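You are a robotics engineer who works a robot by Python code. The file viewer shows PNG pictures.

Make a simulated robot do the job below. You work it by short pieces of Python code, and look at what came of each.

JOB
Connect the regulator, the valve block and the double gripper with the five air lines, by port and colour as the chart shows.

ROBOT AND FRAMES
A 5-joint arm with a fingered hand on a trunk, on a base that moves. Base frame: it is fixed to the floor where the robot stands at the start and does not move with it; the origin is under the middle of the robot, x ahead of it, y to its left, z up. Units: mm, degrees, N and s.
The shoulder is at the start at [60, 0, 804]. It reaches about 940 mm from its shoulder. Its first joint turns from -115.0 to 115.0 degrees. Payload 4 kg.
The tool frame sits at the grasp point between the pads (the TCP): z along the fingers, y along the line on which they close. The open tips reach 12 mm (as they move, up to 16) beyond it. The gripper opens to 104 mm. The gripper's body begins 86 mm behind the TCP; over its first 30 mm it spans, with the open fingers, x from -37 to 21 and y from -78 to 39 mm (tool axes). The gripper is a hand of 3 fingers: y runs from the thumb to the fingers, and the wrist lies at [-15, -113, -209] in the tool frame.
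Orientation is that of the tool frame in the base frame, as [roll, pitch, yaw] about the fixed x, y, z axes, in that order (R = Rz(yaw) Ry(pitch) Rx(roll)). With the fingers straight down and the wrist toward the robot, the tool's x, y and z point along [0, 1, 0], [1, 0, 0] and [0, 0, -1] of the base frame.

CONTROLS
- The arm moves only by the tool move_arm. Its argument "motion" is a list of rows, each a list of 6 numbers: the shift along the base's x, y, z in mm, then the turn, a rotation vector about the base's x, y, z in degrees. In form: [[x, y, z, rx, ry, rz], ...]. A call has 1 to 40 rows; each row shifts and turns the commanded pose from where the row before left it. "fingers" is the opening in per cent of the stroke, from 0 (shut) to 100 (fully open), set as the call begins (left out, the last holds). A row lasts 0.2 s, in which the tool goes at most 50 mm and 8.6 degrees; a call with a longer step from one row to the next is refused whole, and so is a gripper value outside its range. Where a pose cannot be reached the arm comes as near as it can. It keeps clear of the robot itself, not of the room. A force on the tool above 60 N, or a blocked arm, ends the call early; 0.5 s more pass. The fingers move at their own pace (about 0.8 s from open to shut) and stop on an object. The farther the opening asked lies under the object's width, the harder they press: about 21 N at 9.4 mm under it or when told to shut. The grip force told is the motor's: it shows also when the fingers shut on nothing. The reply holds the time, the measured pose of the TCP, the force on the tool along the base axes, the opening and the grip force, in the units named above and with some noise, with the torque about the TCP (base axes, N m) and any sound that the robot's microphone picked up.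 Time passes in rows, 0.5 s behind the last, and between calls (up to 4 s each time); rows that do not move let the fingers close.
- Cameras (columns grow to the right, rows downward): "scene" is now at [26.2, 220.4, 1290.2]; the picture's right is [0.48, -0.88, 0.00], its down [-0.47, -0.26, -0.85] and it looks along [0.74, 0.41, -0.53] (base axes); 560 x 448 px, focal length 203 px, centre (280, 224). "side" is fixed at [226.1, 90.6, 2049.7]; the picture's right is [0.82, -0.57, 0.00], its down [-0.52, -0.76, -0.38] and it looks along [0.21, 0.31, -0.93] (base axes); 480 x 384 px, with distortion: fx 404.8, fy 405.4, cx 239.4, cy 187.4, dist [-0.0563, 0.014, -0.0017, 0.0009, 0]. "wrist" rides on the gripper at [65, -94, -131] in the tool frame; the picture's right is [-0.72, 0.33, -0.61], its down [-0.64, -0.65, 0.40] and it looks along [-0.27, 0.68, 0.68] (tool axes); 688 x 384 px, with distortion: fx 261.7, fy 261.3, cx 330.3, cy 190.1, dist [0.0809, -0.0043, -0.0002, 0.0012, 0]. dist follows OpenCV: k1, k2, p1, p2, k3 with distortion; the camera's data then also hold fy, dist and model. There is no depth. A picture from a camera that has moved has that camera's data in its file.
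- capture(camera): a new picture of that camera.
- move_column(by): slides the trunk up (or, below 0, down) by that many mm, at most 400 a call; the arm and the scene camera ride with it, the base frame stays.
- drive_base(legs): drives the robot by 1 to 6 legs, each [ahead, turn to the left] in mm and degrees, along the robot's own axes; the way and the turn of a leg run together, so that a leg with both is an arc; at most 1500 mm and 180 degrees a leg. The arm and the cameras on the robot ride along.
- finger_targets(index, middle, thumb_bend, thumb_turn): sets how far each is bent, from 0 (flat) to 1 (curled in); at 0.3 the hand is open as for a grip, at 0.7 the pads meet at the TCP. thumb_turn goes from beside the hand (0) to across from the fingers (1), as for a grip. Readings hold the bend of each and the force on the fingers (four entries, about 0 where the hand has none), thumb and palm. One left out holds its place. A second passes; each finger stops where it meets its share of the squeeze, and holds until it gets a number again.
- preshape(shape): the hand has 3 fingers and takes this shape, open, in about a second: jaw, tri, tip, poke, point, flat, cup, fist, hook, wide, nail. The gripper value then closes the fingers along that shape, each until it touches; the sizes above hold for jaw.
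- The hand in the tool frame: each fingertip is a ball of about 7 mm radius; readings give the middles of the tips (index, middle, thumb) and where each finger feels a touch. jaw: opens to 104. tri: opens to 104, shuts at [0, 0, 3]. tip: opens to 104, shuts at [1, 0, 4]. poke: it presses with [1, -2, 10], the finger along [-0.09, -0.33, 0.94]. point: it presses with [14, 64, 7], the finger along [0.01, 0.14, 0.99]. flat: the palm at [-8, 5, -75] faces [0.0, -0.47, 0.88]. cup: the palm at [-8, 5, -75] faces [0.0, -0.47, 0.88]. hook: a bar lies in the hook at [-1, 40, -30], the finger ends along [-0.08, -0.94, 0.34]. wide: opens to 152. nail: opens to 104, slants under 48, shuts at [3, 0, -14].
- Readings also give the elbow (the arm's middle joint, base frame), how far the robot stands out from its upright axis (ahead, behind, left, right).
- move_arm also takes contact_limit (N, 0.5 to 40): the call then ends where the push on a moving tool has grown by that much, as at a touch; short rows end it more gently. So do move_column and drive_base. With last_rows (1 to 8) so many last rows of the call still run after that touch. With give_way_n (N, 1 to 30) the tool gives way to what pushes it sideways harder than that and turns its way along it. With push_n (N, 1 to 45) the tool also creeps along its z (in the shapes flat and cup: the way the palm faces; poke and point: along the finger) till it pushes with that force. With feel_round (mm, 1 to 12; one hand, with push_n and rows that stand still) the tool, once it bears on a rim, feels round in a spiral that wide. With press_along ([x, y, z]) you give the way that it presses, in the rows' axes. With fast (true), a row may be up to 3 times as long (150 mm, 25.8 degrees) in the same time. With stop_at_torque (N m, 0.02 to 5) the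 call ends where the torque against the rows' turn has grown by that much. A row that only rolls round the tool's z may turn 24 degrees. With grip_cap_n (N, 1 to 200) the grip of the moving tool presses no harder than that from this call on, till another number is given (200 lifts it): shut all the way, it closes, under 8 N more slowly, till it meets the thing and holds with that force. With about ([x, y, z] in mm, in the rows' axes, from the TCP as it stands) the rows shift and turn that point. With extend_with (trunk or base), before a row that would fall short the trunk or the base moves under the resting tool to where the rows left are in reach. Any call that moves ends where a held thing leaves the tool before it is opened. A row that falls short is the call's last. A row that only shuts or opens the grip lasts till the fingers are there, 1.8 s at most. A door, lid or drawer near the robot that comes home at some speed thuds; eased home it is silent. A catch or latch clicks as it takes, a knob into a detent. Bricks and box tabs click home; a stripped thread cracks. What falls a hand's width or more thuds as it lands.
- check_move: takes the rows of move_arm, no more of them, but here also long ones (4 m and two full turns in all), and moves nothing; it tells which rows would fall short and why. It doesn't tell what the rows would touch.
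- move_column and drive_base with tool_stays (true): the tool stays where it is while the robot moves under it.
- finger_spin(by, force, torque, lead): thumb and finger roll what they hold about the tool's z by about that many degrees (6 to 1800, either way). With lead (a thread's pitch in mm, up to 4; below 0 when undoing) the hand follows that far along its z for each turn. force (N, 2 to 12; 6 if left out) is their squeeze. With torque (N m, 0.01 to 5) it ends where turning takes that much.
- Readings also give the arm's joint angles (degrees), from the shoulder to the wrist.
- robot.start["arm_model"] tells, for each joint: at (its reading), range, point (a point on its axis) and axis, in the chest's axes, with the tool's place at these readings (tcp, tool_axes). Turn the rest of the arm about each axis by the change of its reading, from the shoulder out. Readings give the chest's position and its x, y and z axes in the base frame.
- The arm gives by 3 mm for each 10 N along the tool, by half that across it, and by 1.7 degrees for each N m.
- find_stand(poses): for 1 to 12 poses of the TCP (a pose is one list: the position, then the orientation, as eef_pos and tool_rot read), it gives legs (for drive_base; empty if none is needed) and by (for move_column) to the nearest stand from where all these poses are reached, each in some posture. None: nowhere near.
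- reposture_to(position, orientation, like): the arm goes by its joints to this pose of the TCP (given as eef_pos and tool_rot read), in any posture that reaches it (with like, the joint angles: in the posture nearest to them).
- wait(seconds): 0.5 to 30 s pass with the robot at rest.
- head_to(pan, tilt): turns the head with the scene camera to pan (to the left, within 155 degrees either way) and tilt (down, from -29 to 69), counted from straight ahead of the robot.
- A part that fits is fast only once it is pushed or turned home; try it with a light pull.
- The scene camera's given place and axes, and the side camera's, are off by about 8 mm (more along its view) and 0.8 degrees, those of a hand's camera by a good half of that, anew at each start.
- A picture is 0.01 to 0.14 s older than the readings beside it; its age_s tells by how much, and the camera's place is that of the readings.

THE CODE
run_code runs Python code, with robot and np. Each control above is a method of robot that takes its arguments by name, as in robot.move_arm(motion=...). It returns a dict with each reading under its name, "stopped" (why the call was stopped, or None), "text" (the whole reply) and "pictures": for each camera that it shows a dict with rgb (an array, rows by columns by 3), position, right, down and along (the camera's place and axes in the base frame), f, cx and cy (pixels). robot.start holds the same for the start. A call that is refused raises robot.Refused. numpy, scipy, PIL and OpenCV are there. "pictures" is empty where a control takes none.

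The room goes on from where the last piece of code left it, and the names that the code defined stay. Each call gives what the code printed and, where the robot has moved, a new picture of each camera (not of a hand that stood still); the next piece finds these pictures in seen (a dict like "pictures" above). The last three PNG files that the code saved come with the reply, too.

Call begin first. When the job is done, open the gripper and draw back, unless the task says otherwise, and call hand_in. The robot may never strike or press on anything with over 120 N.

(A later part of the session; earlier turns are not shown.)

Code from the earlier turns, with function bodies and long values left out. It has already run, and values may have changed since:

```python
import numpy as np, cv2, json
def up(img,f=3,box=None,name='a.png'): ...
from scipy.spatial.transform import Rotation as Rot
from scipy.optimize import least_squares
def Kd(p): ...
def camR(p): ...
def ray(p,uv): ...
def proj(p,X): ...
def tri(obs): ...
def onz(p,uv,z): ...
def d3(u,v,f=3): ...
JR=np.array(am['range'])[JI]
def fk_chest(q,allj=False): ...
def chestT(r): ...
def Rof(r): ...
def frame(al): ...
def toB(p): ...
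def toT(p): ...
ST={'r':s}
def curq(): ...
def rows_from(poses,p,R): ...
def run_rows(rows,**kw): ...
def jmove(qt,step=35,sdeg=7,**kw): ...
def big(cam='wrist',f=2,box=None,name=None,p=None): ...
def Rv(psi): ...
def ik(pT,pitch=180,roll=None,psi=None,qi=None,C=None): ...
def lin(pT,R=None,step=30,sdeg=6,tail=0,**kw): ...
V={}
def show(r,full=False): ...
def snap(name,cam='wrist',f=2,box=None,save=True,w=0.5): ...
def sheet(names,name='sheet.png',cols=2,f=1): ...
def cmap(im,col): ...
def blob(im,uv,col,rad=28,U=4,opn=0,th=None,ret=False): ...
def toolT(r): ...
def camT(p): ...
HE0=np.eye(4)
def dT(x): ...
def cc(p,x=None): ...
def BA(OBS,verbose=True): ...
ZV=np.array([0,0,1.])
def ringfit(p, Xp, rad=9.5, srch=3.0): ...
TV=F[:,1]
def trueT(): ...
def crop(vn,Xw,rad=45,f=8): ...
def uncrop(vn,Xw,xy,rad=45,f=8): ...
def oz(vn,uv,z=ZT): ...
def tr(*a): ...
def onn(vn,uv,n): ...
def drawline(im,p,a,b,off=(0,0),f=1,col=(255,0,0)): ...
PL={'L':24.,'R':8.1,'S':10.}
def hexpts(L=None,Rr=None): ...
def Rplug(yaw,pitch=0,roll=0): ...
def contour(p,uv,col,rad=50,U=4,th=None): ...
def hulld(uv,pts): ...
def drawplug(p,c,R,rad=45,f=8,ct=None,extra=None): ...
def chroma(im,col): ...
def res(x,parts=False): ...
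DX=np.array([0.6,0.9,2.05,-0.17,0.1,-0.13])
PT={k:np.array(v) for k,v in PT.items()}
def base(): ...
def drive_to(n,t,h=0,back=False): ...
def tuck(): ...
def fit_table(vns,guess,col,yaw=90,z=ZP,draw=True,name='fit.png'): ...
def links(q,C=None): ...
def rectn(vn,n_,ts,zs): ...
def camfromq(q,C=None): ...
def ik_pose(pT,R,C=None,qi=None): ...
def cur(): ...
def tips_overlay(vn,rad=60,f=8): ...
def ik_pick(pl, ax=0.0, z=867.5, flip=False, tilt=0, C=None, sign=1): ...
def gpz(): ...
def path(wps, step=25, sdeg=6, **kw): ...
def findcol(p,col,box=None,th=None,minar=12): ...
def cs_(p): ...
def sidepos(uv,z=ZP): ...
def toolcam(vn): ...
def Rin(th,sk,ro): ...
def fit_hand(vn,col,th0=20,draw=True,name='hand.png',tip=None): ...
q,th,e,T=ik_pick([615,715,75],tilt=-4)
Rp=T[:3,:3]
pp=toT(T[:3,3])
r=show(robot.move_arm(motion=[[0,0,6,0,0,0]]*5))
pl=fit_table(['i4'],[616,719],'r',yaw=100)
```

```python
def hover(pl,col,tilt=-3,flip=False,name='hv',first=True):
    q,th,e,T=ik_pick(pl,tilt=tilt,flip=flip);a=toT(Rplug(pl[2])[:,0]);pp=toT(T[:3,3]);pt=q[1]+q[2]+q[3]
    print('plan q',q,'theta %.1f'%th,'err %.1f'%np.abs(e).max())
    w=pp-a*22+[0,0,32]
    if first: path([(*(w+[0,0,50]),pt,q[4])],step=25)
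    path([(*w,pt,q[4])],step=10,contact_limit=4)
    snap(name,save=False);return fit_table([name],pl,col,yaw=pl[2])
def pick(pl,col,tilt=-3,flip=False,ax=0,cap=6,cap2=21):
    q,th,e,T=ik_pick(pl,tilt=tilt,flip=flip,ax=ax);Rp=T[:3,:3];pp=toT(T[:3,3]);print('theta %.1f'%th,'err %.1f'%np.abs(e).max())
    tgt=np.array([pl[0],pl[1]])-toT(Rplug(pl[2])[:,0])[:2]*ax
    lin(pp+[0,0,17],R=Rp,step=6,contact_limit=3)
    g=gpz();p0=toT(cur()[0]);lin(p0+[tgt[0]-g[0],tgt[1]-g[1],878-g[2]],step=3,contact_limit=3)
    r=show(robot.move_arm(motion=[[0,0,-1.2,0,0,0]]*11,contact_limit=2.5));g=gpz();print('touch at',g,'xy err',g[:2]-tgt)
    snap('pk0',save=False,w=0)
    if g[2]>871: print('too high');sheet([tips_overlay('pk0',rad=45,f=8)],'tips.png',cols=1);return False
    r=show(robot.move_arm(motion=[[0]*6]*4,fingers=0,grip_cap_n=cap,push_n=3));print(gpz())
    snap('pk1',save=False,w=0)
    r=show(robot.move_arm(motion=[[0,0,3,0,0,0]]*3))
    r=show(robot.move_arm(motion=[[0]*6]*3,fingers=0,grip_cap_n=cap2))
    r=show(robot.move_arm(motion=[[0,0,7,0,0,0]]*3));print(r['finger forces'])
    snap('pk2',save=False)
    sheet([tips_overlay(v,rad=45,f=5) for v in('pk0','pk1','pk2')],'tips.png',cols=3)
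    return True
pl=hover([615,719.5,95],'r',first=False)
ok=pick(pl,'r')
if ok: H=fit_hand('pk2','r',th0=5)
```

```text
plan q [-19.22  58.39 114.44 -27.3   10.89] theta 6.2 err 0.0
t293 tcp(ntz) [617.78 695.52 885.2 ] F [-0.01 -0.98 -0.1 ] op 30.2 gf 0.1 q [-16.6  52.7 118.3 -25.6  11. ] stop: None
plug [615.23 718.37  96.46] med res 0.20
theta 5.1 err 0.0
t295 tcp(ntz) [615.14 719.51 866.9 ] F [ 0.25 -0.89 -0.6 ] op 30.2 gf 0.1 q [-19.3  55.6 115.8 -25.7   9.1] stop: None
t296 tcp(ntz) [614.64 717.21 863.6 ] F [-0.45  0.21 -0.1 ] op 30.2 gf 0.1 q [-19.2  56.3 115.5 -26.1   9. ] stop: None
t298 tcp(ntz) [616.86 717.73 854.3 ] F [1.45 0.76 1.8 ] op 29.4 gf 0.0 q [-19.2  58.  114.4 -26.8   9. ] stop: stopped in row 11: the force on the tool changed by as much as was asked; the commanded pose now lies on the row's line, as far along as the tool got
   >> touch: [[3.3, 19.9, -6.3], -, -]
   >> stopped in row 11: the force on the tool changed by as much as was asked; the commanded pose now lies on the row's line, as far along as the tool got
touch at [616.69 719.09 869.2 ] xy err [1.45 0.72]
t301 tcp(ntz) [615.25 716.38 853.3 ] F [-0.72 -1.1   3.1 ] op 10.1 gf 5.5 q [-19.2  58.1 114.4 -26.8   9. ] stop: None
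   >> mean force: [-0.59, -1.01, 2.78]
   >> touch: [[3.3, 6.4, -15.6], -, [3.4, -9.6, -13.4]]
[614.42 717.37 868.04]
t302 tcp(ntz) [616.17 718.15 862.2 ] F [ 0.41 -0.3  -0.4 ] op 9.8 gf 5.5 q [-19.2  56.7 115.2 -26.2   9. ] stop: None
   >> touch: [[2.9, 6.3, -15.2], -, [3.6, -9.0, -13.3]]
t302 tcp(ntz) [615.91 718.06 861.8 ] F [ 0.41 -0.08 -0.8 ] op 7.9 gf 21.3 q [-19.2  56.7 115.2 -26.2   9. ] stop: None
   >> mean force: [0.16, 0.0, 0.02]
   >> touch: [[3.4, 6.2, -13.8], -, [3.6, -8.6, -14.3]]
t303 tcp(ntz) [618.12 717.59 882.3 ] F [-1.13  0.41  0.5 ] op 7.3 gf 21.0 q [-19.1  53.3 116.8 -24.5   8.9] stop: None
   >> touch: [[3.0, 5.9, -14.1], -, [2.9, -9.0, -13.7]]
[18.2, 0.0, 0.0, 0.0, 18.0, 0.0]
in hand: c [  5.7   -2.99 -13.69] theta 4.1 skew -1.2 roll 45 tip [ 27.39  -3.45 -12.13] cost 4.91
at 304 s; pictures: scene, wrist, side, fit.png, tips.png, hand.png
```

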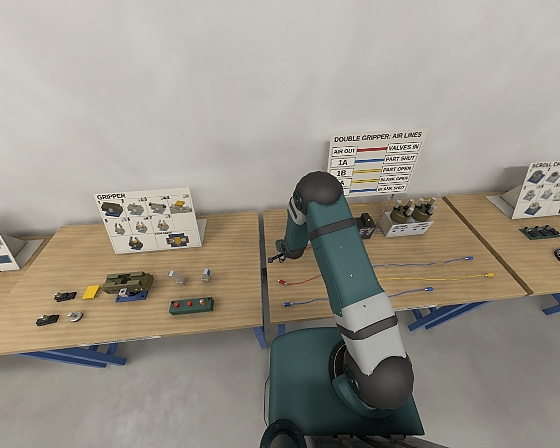

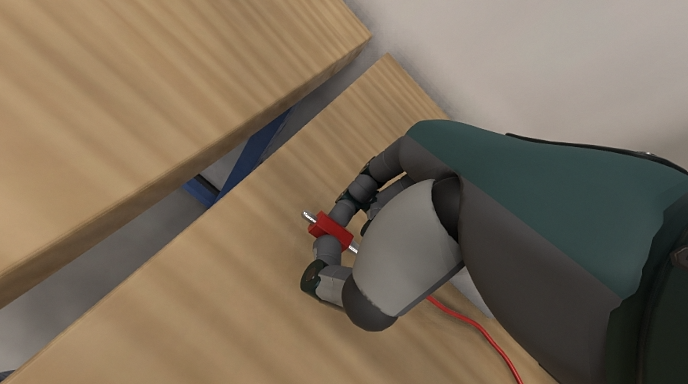

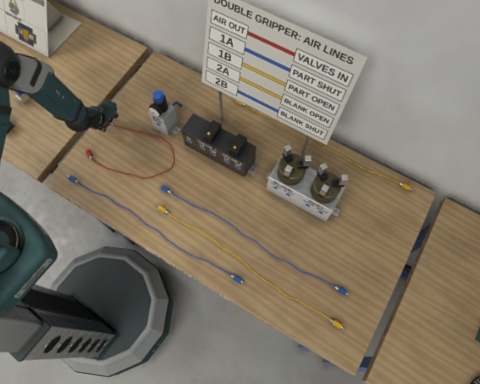

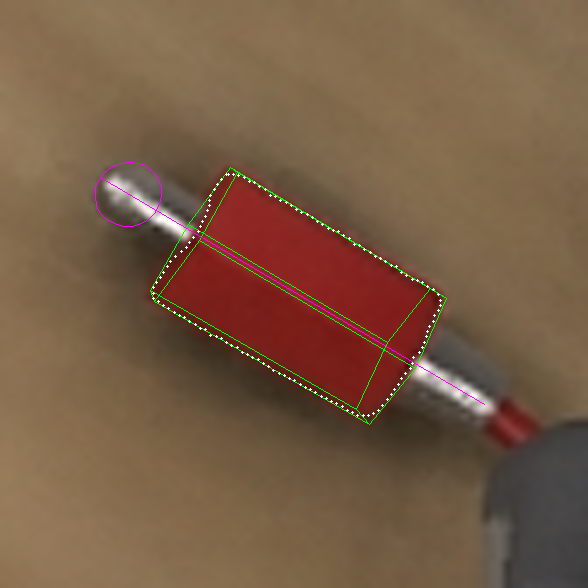

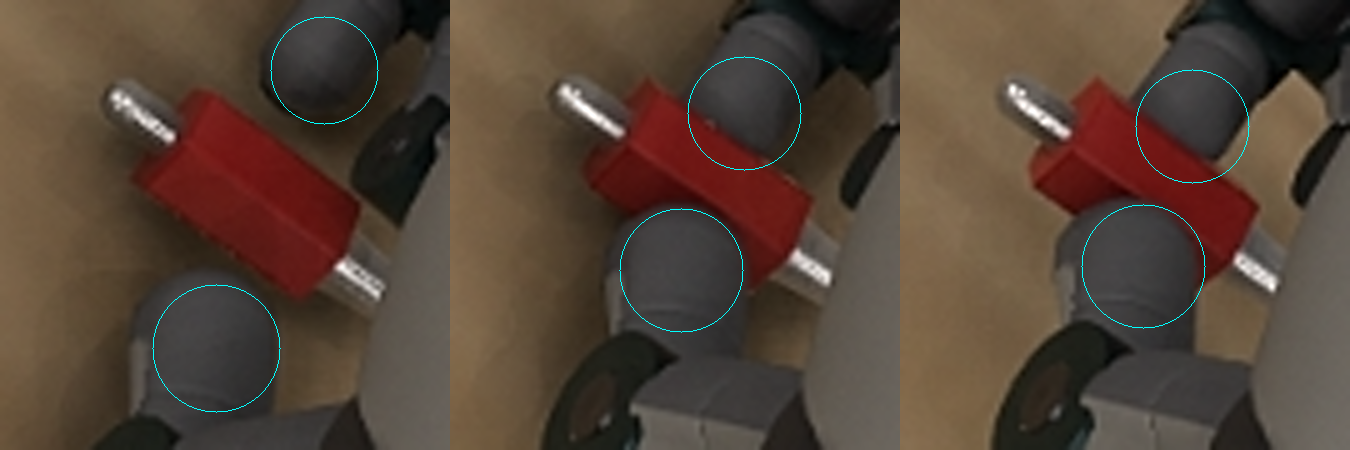

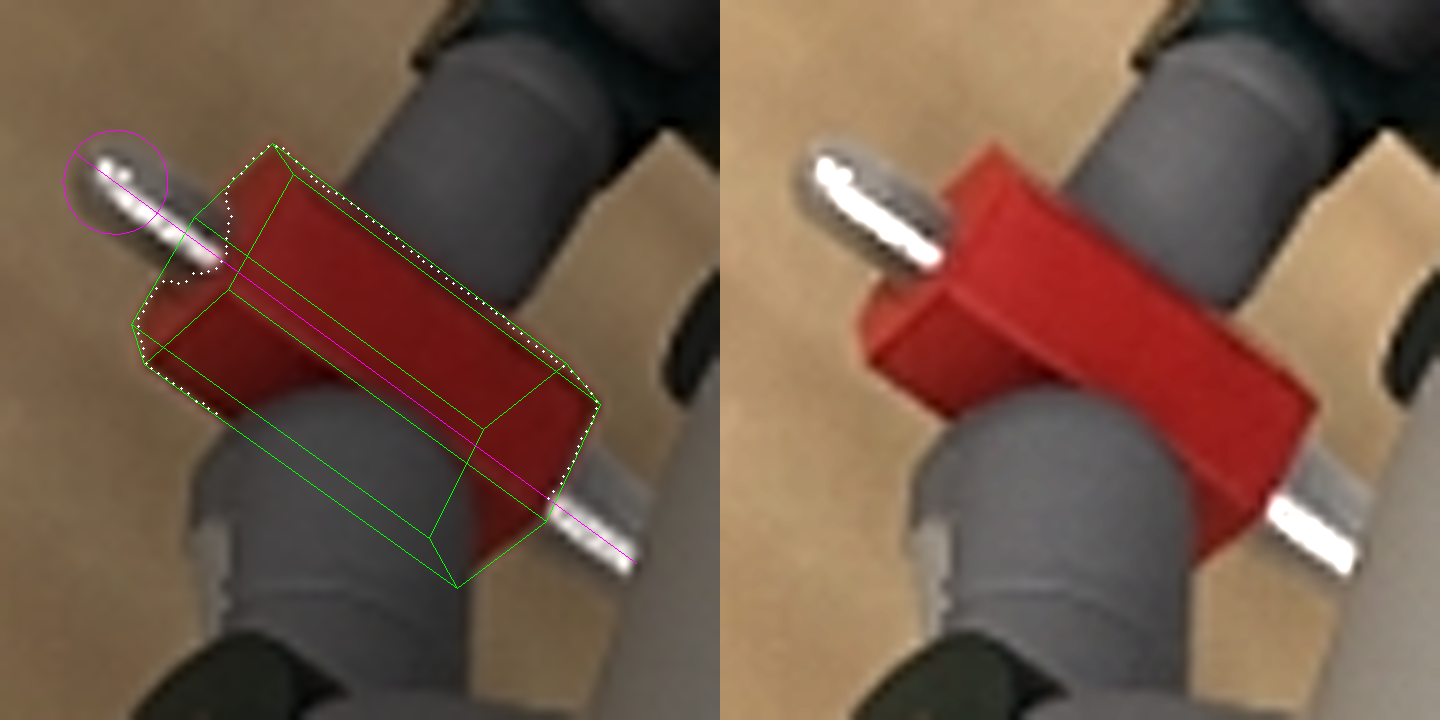

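```python
def pivot(pos,th_t=25,cap=9):
    # find plug heading at pos that gives the wanted lean
    f=lambda y:ik_pick([pos[0],pos[1],y],flip=abs(curq()[4])>90)[1]
    y0=np.degrees(np.arctan2(*toT(cur()[1][:,0])[[1,0]]))
    o=least_squares(lambda y:f(y[0])-th_t,[y0],diff_step=1e-3);q,th,e,T=ik_pick([pos[0],pos[1],o.x[0]],flip=abs(curq()[4])>90);pp=toT(T[:3,3]);print('yaw',o.x,q,th,e)
    path([(*(pp+[0,0,28]),q[1]+q[2]+q[3],q[4])],step=10)
    lin(pp+[0,0,14],R=T[:3,:3],step=4,contact_limit=3,grip_cap_n=cap)
    r=show(robot.move_arm(motion=[[0,0,-1.0,0,0,0]]*13,contact_limit=4));print(gpz())
    snap('pv0',save=False,w=0)
    r=show(robot.move_arm(motion=[[0]*6]*3,fingers=0,grip_cap_n=21))
    r=show(robot.move_arm(motion=[[0,0,7,0,0,0]]*5));print(r['finger forces'])
    snap('pv1',save=False)
pivot([610,710])
H=fit_hand('pv1','r')
```

```text
yaw [72.53] [-17.35  62.02 119.87 -45.53  37.77] 25.000000000756774 [-0. -0.  0.  0. -0.]
t306 tcp(ntz) [610.84 714.44 879.3 ] F [-0.78  0.47  0.1 ] op 7.2 gf 20.8 q [-17.4  57.3 123.  -44.   37.6] stop: None
   >> touch: [[2.9, 6.3, -14.5], -, [2.8, -9.5, -13.7]]
t307 tcp(ntz) [611.43 712.85 868.3 ] F [ 0.01 -0.22 -0.3 ] op 7.3 gf 9.3 q [-17.3  59.1 121.9 -44.6  37.7] stop: None
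   >> touch: [[3.1, 6.2, -13.5], -, [1.9, -8.3, -14.0]]
t310 tcp(ntz) [611.59 713.44 857.  ] F [0.47 0.55 2.3 ] op 7.4 gf 8.5 q [-17.3  61.3 120.5 -45.4  37.7] stop: None
   >> touch: [[2.1, 5.9, -13.5], -, [2.8, -9.3, -14.1]]
[608.5  708.93 871.24]
t310 tcp(ntz) [610.93 712.97 855.3 ] F [-1.21  1.44  1.  ] op 8.3 gf 20.9 q [-17.3  61.4 120.5 -45.4  37.7] stop: None
   >> mean force: [-0.57, 0.69, 1.95]
   >> touch: [[2.6, 5.8, -15.2], -, [3.1, -9.1, -15.5]]
t312 tcp(ntz) [611.01 713.37 890.6 ] F [-0.58 -0.06  0.7 ] op 7.4 gf 20.6 q [-17.4  55.3 124.1 -43.1  37.8] stop: None
   >> touch: [[3.2, 6.6, -14.9], -, [0.6, -7.8, -13.7]]
[19.2, 0.1, 0.0, 0.0, 18.7, 0.1]
in hand: c [  5.24  -2.79 -13.99] theta 7.4 skew -4.7 roll 43 tip [ 26.73  -4.55 -11.19] cost 6.31
at 312 s; pictures: scene, wrist, side, hand.png
```

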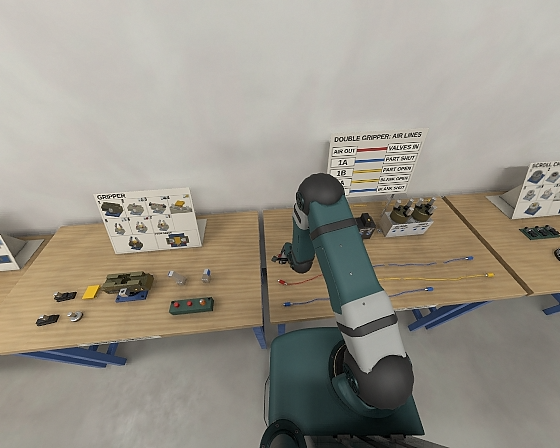

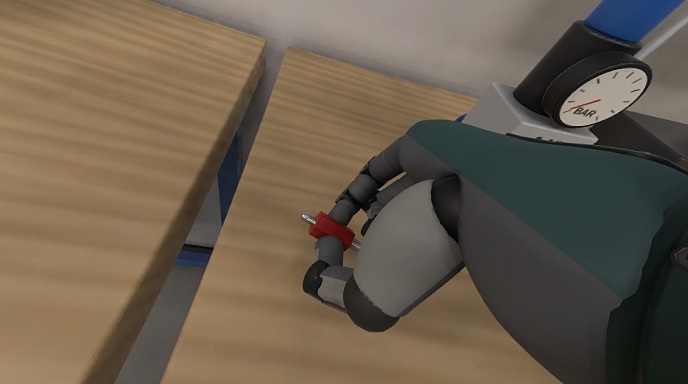

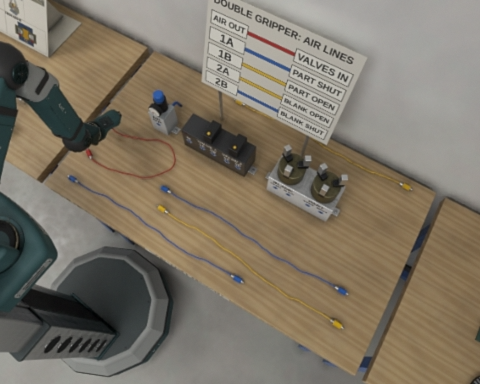

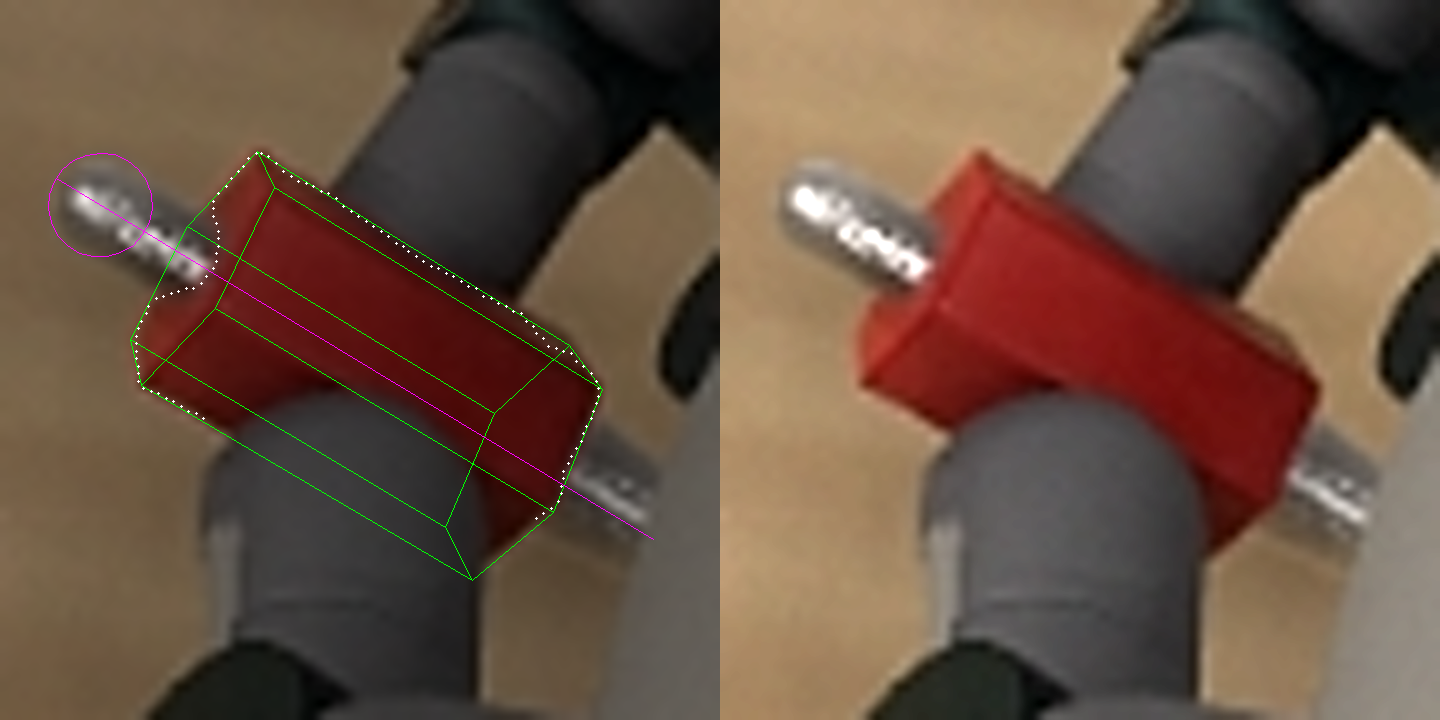

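```python
def pivot(pos,th_t=25,cap=6):
    flip=abs(curq()[4])>100
    f=lambda y:ik_pick([pos[0],pos[1],y],flip=flip)[1]
    y0=np.degrees(np.arctan2(*toT(cur()[1][:,0])[[1,0]]))
    o=least_squares(lambda y:f(y[0])-th_t,[y0],diff_step=1e-3);q,th,e,T=ik_pick([pos[0],pos[1],o.x[0]],flip=flip);pp=toT(T[:3,3]);print('yaw',o.x,q,th,e)
    path([(*(pp+[0,0,28]),q[1]+q[2]+q[3],q[4])],step=10)
    lin(pp+[0,0,10],R=T[:3,:3],step=4,contact_limit=3)
    r=show(robot.move_arm(motion=[[0,0,-1.0,0,0,0]]*13,contact_limit=5,fingers=0,grip_cap_n=cap));print(gpz())
    snap('pv0',save=False,w=0)
    r=show(robot.move_arm(motion=[[0]*6]*3,fingers=0,grip_cap_n=21))
    r=show(robot.move_arm(motion=[[0,0,7,0,0,0]]*5));print(r['finger forces'])
    snap('pv1',save=False)
pivot([610,710])
H=fit_hand('pv0','r',name='hand0.png')
H=fit_hand('pv1','r')
```

```text
yaw [72.53] [-17.35  62.02 119.87 -45.53  37.77] 25.000000000024023 [-0. -0.  0. -0. -0.]
t313 tcp(ntz) [611.5  713.48 882.  ] F [0.04 0.09 0.7 ] op 7.4 gf 20.8 q [-17.4  56.9 123.  -43.6  37.8] stop: None
   >> touch: [[2.6, 6.8, -13.3], -, [1.8, -8.4, -13.3]]
t314 tcp(ntz) [612.87 713.84 864.1 ] F [ 0.09 -0.04  0.1 ] op 7.4 gf 21.6 q [-17.4  60.1 120.9 -44.6  37.8] stop: None
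   >> touch: [[3.1, 5.4, -13.8], -, [2.2, -8.6, -14.8]]
t317 tcp(ntz) [614.63 714.79 853.7 ] F [-0.58  1.37  2.4 ] op 7.3 gf 5.6 q [-17.3  61.7 119.6 -44.9  37.8] stop: stopped in row 13: the force on the tool changed by as much as was asked; the commanded pose now lies on the row's line, as far along as the tool got
   >> touch: [[3.8, 5.6, -14.8], -, [3.2, -8.0, -14.6]]
   >> stopped in row 13: the force on the tool changed by as much as was asked; the commanded pose now lies on the row's line, as far along as the tool got
[612.28 711.13 869.15]
t318 tcp(ntz) [614.19 714.55 854.6 ] F [-0.12 -0.5   0.9 ] op 6.8 gf 21.2 q [-17.4  61.6 119.9 -45.1  37.8] stop: None
   >> mean force: [-0.51, 0.75, 1.37]
   >> touch: [[4.0, 5.8, -13.9], -, [2.3, -9.2, -15.3]]
t320 tcp(ntz) [613.1  715.05 890.1 ] F [-0.35 -0.28  0.1 ] op 6.6 gf 21.3 q [-17.5  55.4 123.6 -42.6  37.9] stop: None
   >> touch: [[2.9, 5.3, -14.3], -, [3.1, -9.2, -15.1]]
[19.7, 0.1, 0.0, 0.0, 19.6, 0.0]
in hand: c [  6.09  -2.37 -13.17] theta 17.4 skew -1.0 roll 42 tip [26.84 -2.76 -6.67] cost 2.52
in hand: c [  5.47  -2.45 -13.21] theta 14.2 skew -4.3 roll 42 tip [26.49 -4.09 -7.89] cost 4.00
at 320 s; pictures: scene, wrist, side, hand0.png, hand.png
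```

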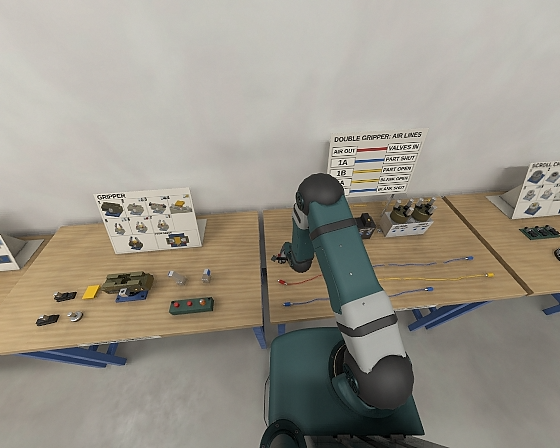

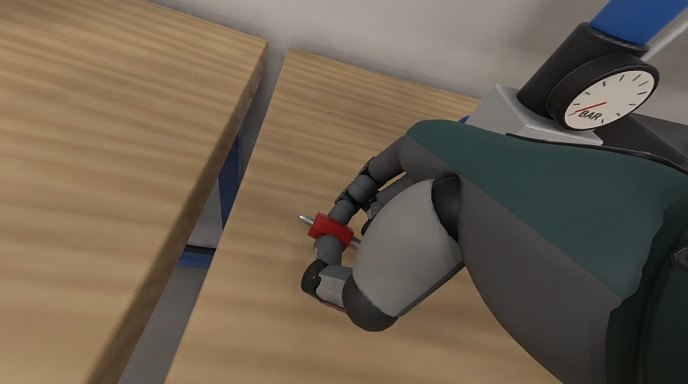

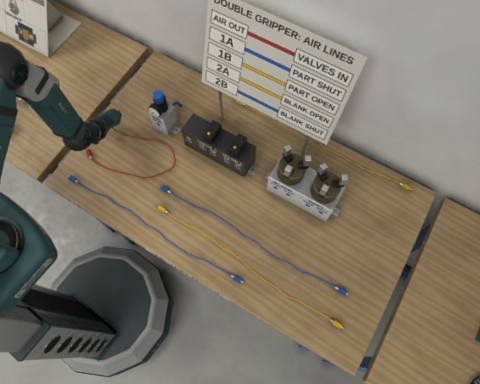

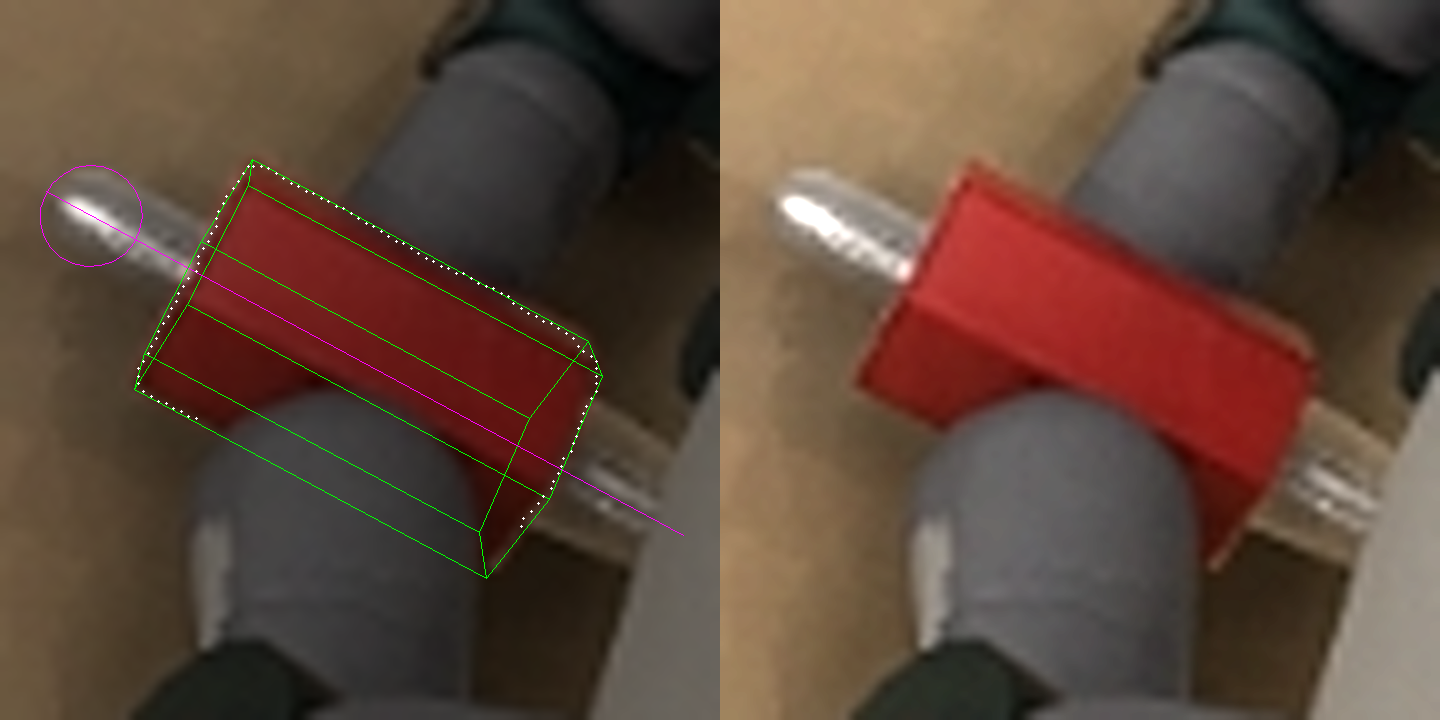

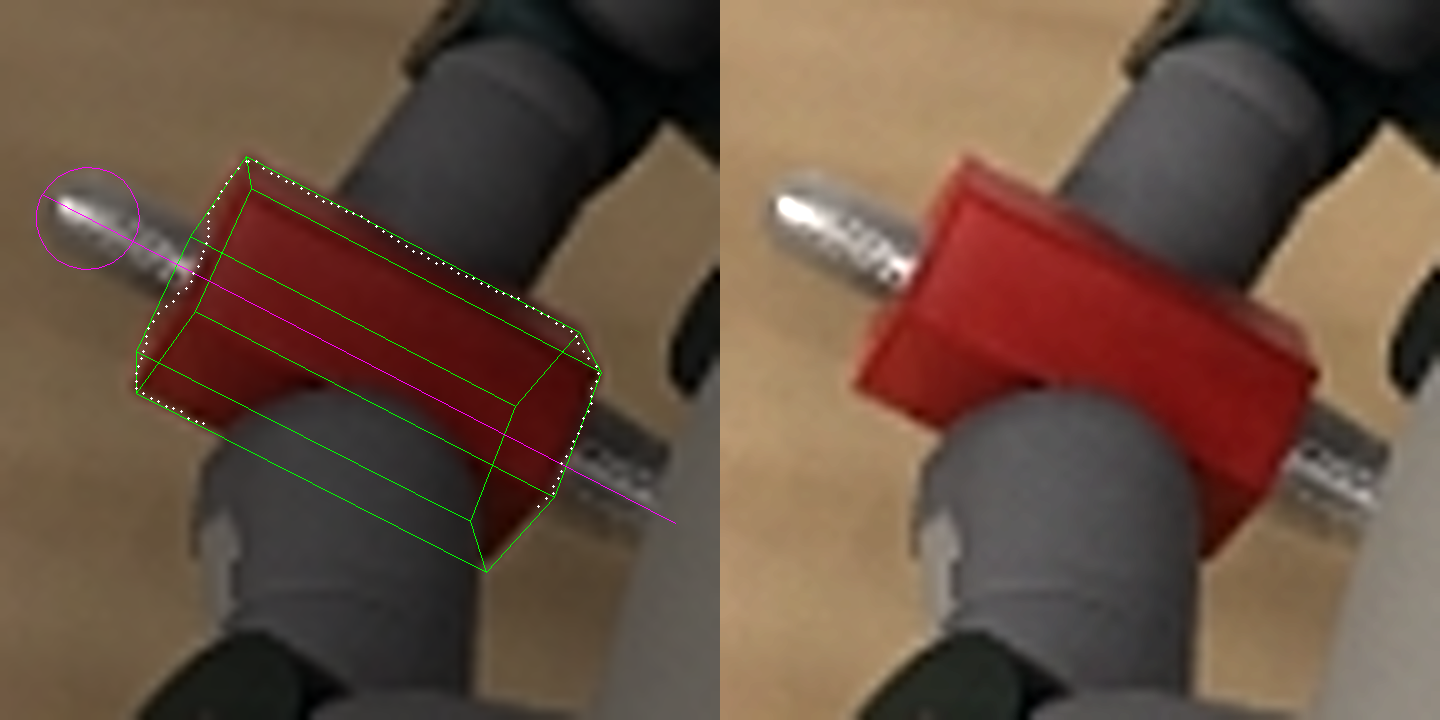

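```python
pivot([612,712],th_t=33,cap=5)
H=fit_hand('pv1','r')
def ik_ins(H,tipT,yaw=0,pitch=0,C=None):
    # plug tip at tipT, plug axis along n (turned by yaw, nose-down by pitch)
    C=chestT(ST['r']) if C is None else C
    a=Rplug(yaw,pitch)[:,0]
    def res(q):
        T=C@fk_chest(q);return np.r_[T[:3,3]+T[:3,:3]@H['tip']-toB(tipT),200*(T[:3,:3]@H['a']-a)]
    o=least_squares(res,[0,40,90,35,90],bounds=(JR[:,0],JR[:,1]))
    return o.x,np.abs(o.fun).max(),C@fk_chest(o.x)
for k in ('AIR','IN','1A'):
    q,e,T=ik_ins(H,PT[k]+[10,0,0]);print(k,q,e,links(q),toT(T[:3,1]))
```

```text
yaw [65.98] [-17.37  64.61 120.29 -52.86  47.18] 32.999999999963045 [ 0. -0.  0.  0. -0.]
t321 tcp(ntz) [615.27 715.71 881.1 ] F [-0.38 -0.59 -0.5 ] op 6.6 gf 21.1 q [-17.3  59.5 123.5 -50.8  47. ] stop: None
   >> touch: [[3.5, 4.4, -13.5], -, [2.5, -9.0, -15.0]]
t323 tcp(ntz) [613.35 717.03 862.3 ] F [ 0.19 -0.31  0.8 ] op 6.6 gf 21.0 q [-17.3  62.8 121.8 -52.4  47. ] stop: None
   >> touch: [[2.6, 5.6, -13.5], -, [3.0, -9.2, -15.5]]
t326 tcp(ntz) [613.77 713.64 854.2 ] F [-0.33 -0.73  1.8 ] op 6.6 gf 4.7 q [-17.1  64.2 120.8 -52.7  46.9] stop: stopped in row 13: the force on the tool changed by as much as was asked; the commanded pose now lies on the row's line, as far along as the tool got
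   >> touch: [[4.1, 5.4, -12.6], -, [5.0, -10.9, -10.7]]
   >> stopped in row 13: the force on the tool changed by as much as was asked; the commanded pose now lies on the row's line, as far along as the tool got
[610.81 709.66 867.72]
t327 tcp(ntz) [613.63 716.68 854.6 ] F [-0.52 -0.64  1.2 ] op 5.0 gf 20.8 q [-17.2  64.2 120.8 -52.8  46.9] stop: None
   >> mean force: [-0.47, 0.22, 1.45]
   >> touch: [[5.4, 5.1, -13.7], -, [3.1, -8.4, -13.8]]
t328 tcp(ntz) [613.57 715.61 888.4 ] F [0.43 0.46 0.  ] op 4.9 gf 21.2 q [-17.2  58.1 124.8 -50.7  46.9] stop: None
   >> touch: [[5.5, 5.4, -13.9], -, [3.6, -9.0, -14.8]]
[19.6, 0.0, 0.0, 0.1, 19.1, 0.1]
in hand: c [  6.54  -3.43 -15.18] theta 21.5 skew -7.4 roll 33 tip [26.62 -6.22 -7.3 ] cost 4.80
AIR [ -1.38  54.2  103.56   9.92 104.91] 0.008789345320492359 {'sh': array([ 137.23,  579.97, 1265.99]), 'el': array([ 433.59,  558.45, 1434.1 ]), 'wr': array([ 601.87,  546.28, 1120.02]), 'cam': array([ 702.12,  548.89, 1066.06]), 'tcp': array([677.08, 571.16, 895.14])} [-0.13 -0.76 -0.63]
IN [11.58 55.71 99.21 12.22 91.63] 0.00878934627444039 {'sh': array([ 137.23,  579.97, 1265.99]), 'el': array([ 425.32,  491.22, 1426.24]), 'wr': array([ 601.26,  437.07, 1120.91]), 'cam': array([ 701.52,  436.91, 1066.89]), 'tcp': array([676.48, 450.38, 895.05])} [-0.13 -0.8  -0.59]
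1A [16.56 57.05 95.69 13.99 86.52] 0.008789346329418635 {'sh': array([ 137.23,  579.97, 1265.99]), 'el': array([ 419.95,  465.19, 1419.11]), 'wr': array([ 601.16,  391.68, 1120.99]), 'cam': array([ 701.42,  390.36, 1066.99]), 'tcp': array([676.38, 400.16, 894.9 ])} [-0.13 -0.81 -0.57]
at 328 s; pictures: scene, wrist, side, hand.png
```

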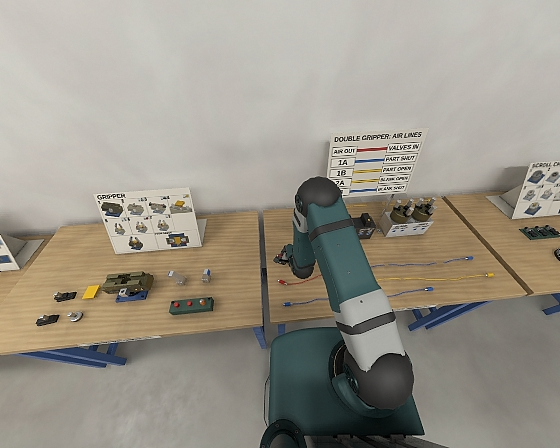

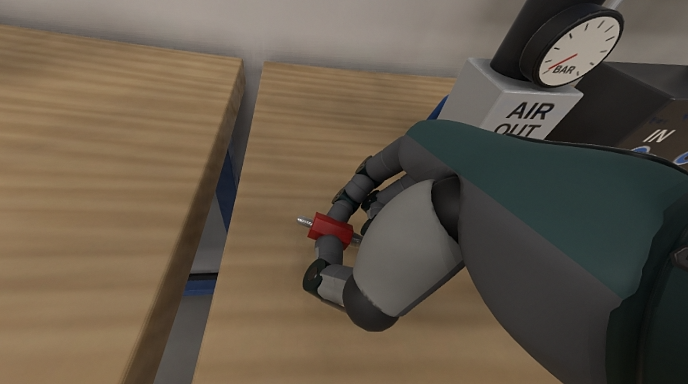

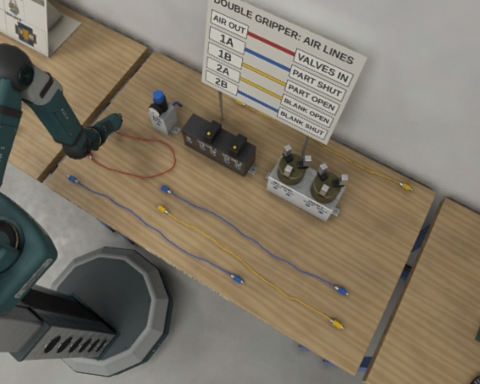

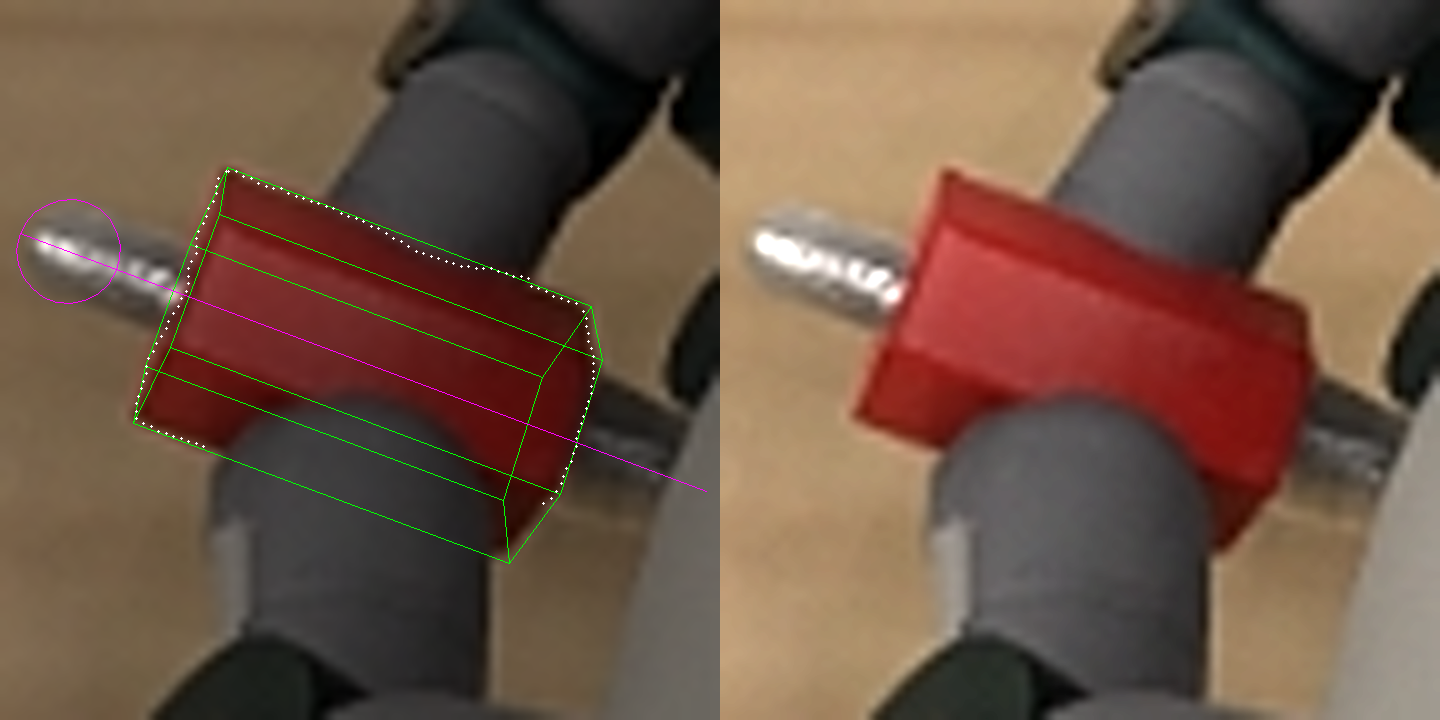

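```python
def go_ins(H,tipT,yaw=0,pitch=0,step=15,**kw):
    q,e,T=ik_ins(H,tipT,yaw,pitch);assert e<.5,e
    return path([(*toT(T[:3,3]),q[1]+q[2]+q[3],q[4])],step=step,**kw)
def plugnow(H):
    p,R=cur();a=toT(R@H['a']);return toT(p+R@H['tip']),np.array([np.degrees(np.arctan2(a[1],a[0])),-np.degrees(np.arcsin(a[2]))])
def servo(H,tipT,yaw=0,pitch=0,step=4,**kw):
    # small relative move that corrects the measured tip pose
    t,ang=plugnow(H);q,e,T0_=ik_ins(H,t,*ang);q1,e,T1=ik_ins(H,tipT,yaw,pitch)
    n=int(max(1,np.ceil(np.linalg.norm(T1[:3,3]-T0_[:3,3])/step),np.ceil(np.abs(q1-q).max()/2)))
    row=list(map(float,np.r_[T1[:3,3]-T0_[:3,3],np.degrees(Rot.from_matrix(T1[:3,:3]@T0_[:3,:3].T).as_rotvec())]/n))
    r=run_rows([row]*n,**kw);print('  tip',*plugnow(H));return r
def portview(vn,k,H,rad=60,f=8,name='port.png'):
    p=cc(vn);T=camT(V[vn])@np.linalg.inv(HE0);tip=T[:3,3]+T[:3,:3]@H['tip'];a=T[:3,:3]@H['a']
    u,v=np.round(proj(p,(tip+toB(PT[k]))/2)[0]).astype(int)
    im=cv2.resize(p['rgb'][v-rad:v+rad,u-rad:u+rad],None,fx=f,fy=f,interpolation=cv2.INTER_CUBIC);im=np.clip(im*1.3,0,255).astype(np.uint8);im0=im.copy()
    to=lambda P:np.round((proj(p,P)-[u-rad,v-rad]+.5)*f-.5).astype(np.int32)
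    an=np.linspace(0,2*np.pi,40)
    for rr in(3.2,7.7): cv2.polylines(im,[to(toB(PT[k])+rr*(np.outer(np.cos(an),TV)+np.outer(np.sin(an),ZV)))],True,(0,255,0),1)
    cv2.polylines(im,[to([toB(PT[k]),toB(PT[k]-[70,0,0])])],False,(0,255,0),1)
    cv2.polylines(im,[to([tip,tip-a*45])],False,(255,0,255),1)
    sheet([im,im0],name)
path([(600,690,940,140,55)],step=15)
go_ins(H,PT['AIR']-[70,-20,-20])
go_ins(H,PT['AIR']-[30,0,0],step=8,contact_limit=3)
snap('j0',save=False);H=fit_hand('j0','r');print(plugnow(H));portview('j0','AIR',H,f=6)
```

```text
t330 tcp(ntz) [603.54 690.61 941.2 ] F [-0.87  0.73  0.1 ] op 4.9 gf 20.8 q [-14.4  45.4 130.4 -35.8  55.3] stop: None
   >> touch: [[4.7, 4.7, -13.8], -, [3.3, -8.9, -15.1]]
t333 tcp(ntz) [596.12 590.05 912.2 ] F [ 0.01 -0.22 -1.3 ] op 4.9 gf 21.2 q [ -3.1  45.8 121.3   1.1 106.9] stop: None
   >> touch: [[3.5, 5.1, -13.8], -, [5.2, -8.3, -15.4]]
t336 tcp(ntz) [638.81 572.54 895.3 ] F [ 0.18 -0.08 -0.5 ] op 4.5 gf 21.3 q [ -1.1  51.3 111.8   4.5 104.5] stop: None
   >> touch: [[3.9, 5.4, -14.6], -, [4.2, -8.8, -15.3]]
in hand: c [  6.24  -2.19 -13.58] theta 19.2 skew -2.1 roll 38 tip [26.77 -2.99 -6.43] cost 2.68
(array([660.18, 561.92, 906.87]), array([-5.3 ,  1.58]))
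at 337 s; pictures: scene, wrist, side, hand.png, port.png
```

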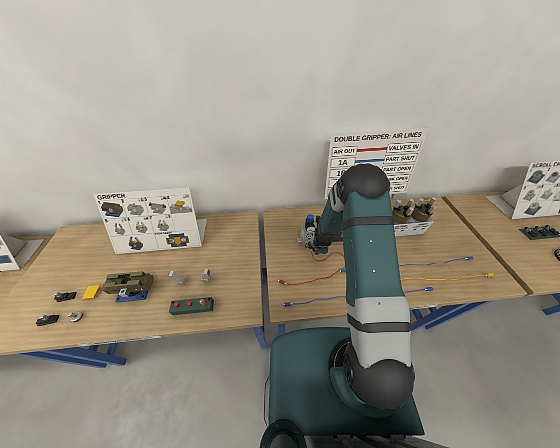

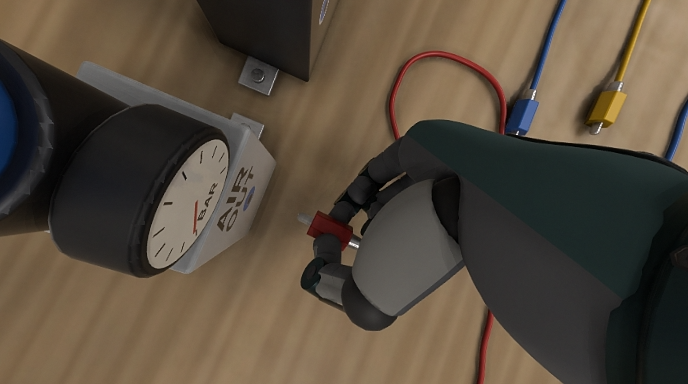

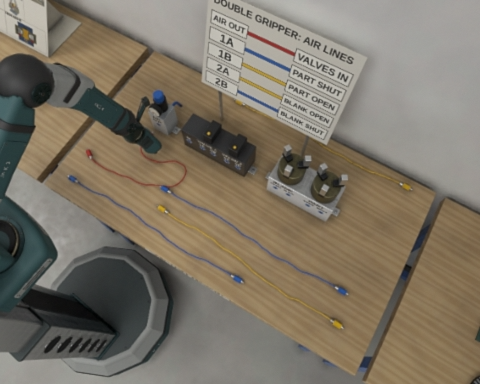

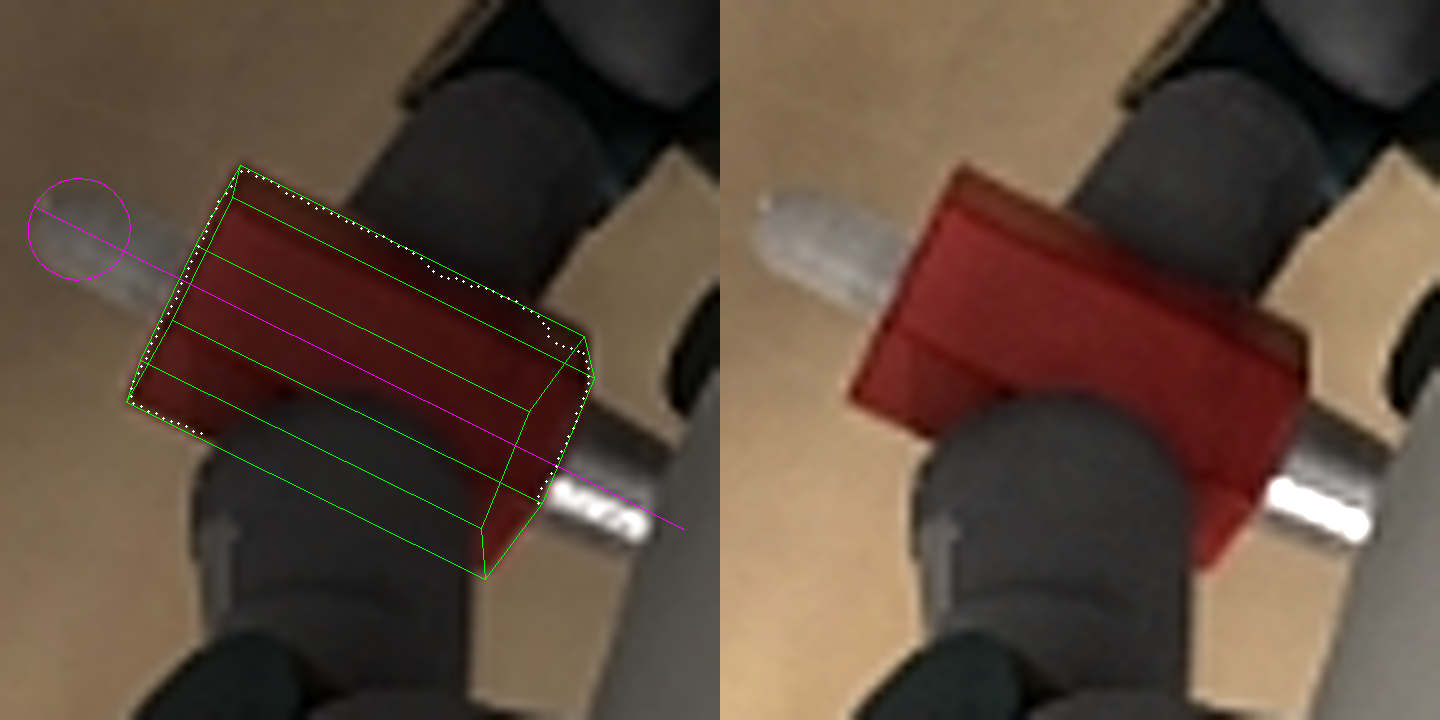

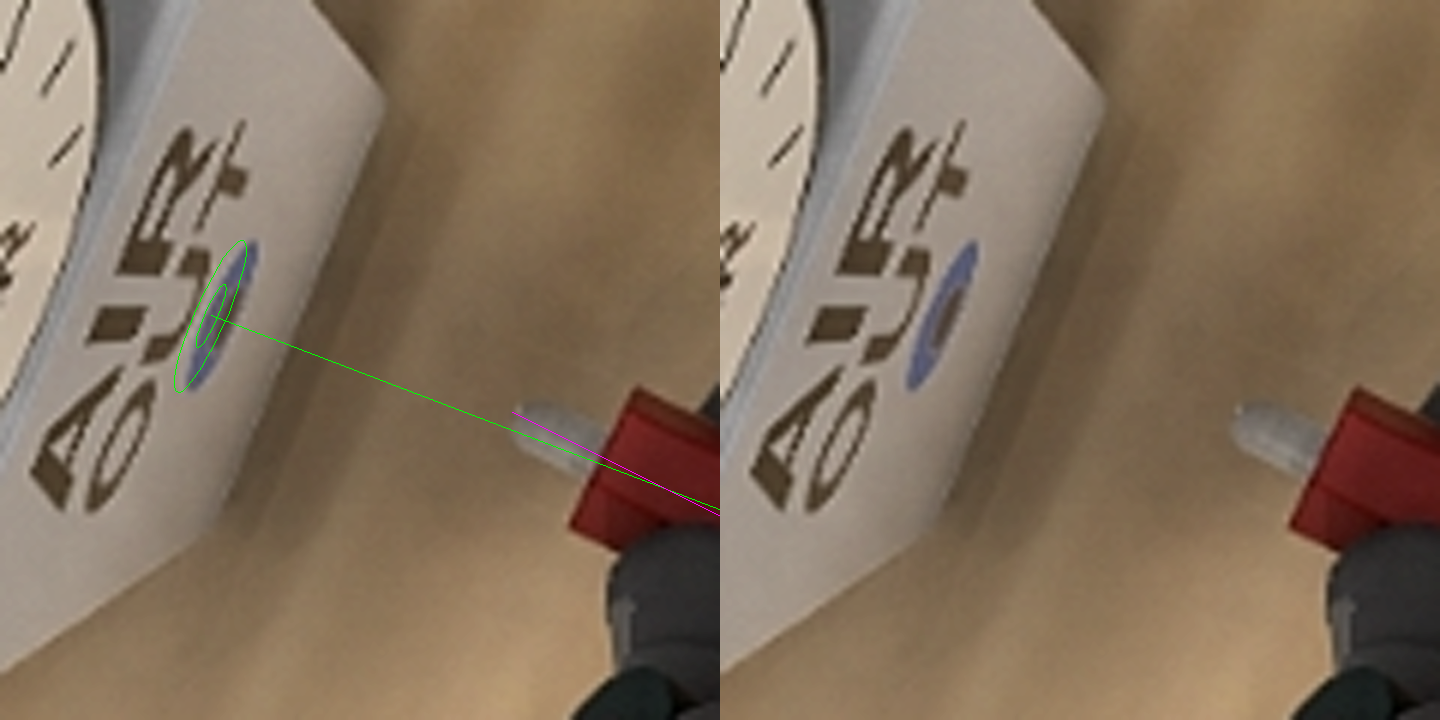

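```python
PT['AIR'][1]=562.9
servo(H,PT['AIR']-[14,0,0],contact_limit=3)
snap('j1',save=False);H=fit_hand('j1','r',draw=False)
servo(H,PT['AIR']-[6,0,0],step=2,contact_limit=3)
snap('j1',save=False);H=fit_hand('j1','r');print(plugnow(H));portview('j1','AIR',H,rad=40,f=9)
```

```text
t338 tcp(ntz) [653.71 569.78 896.1 ] F [ 0.9   1.24 -0.3 ] op 4.5 gf 20.6 q [ -0.8  52.  109.6   4.3  98.8] stop: None
   >> touch: [[4.0, 5.2, -14.0], -, [3.9, -8.8, -15.1]]
  tip [675.15 561.88 909.29] [-0.28 -0.19]
in hand: c [  6.13  -2.02 -13.28] theta 19.4 skew -2.1 roll 39 tip [26.64 -2.83 -6.08] cost 2.50
t340 tcp(ntz) [662.69 571.6  898.4 ] F [ 0.44  0.24 -0.4 ] op 4.5 gf 20.5 q [ -0.9  52.4 107.7   5.9  98.9] stop: None
   >> touch: [[4.2, 5.1, -13.6], -, [4.0, -9.4, -15.4]]
  tip [685.97 563.28 911.11] [-0.07 -0.04]
in hand: c [  6.11  -2.05 -13.34] theta 19.5 skew -2.2 roll 40 tip [26.6  -2.9  -6.08] cost 2.89
(array([685.98, 563.47, 911.14]), array([ 0.11, -0.02]))
at 341 s; pictures: scene, wrist, side, hand.png, port.png
```

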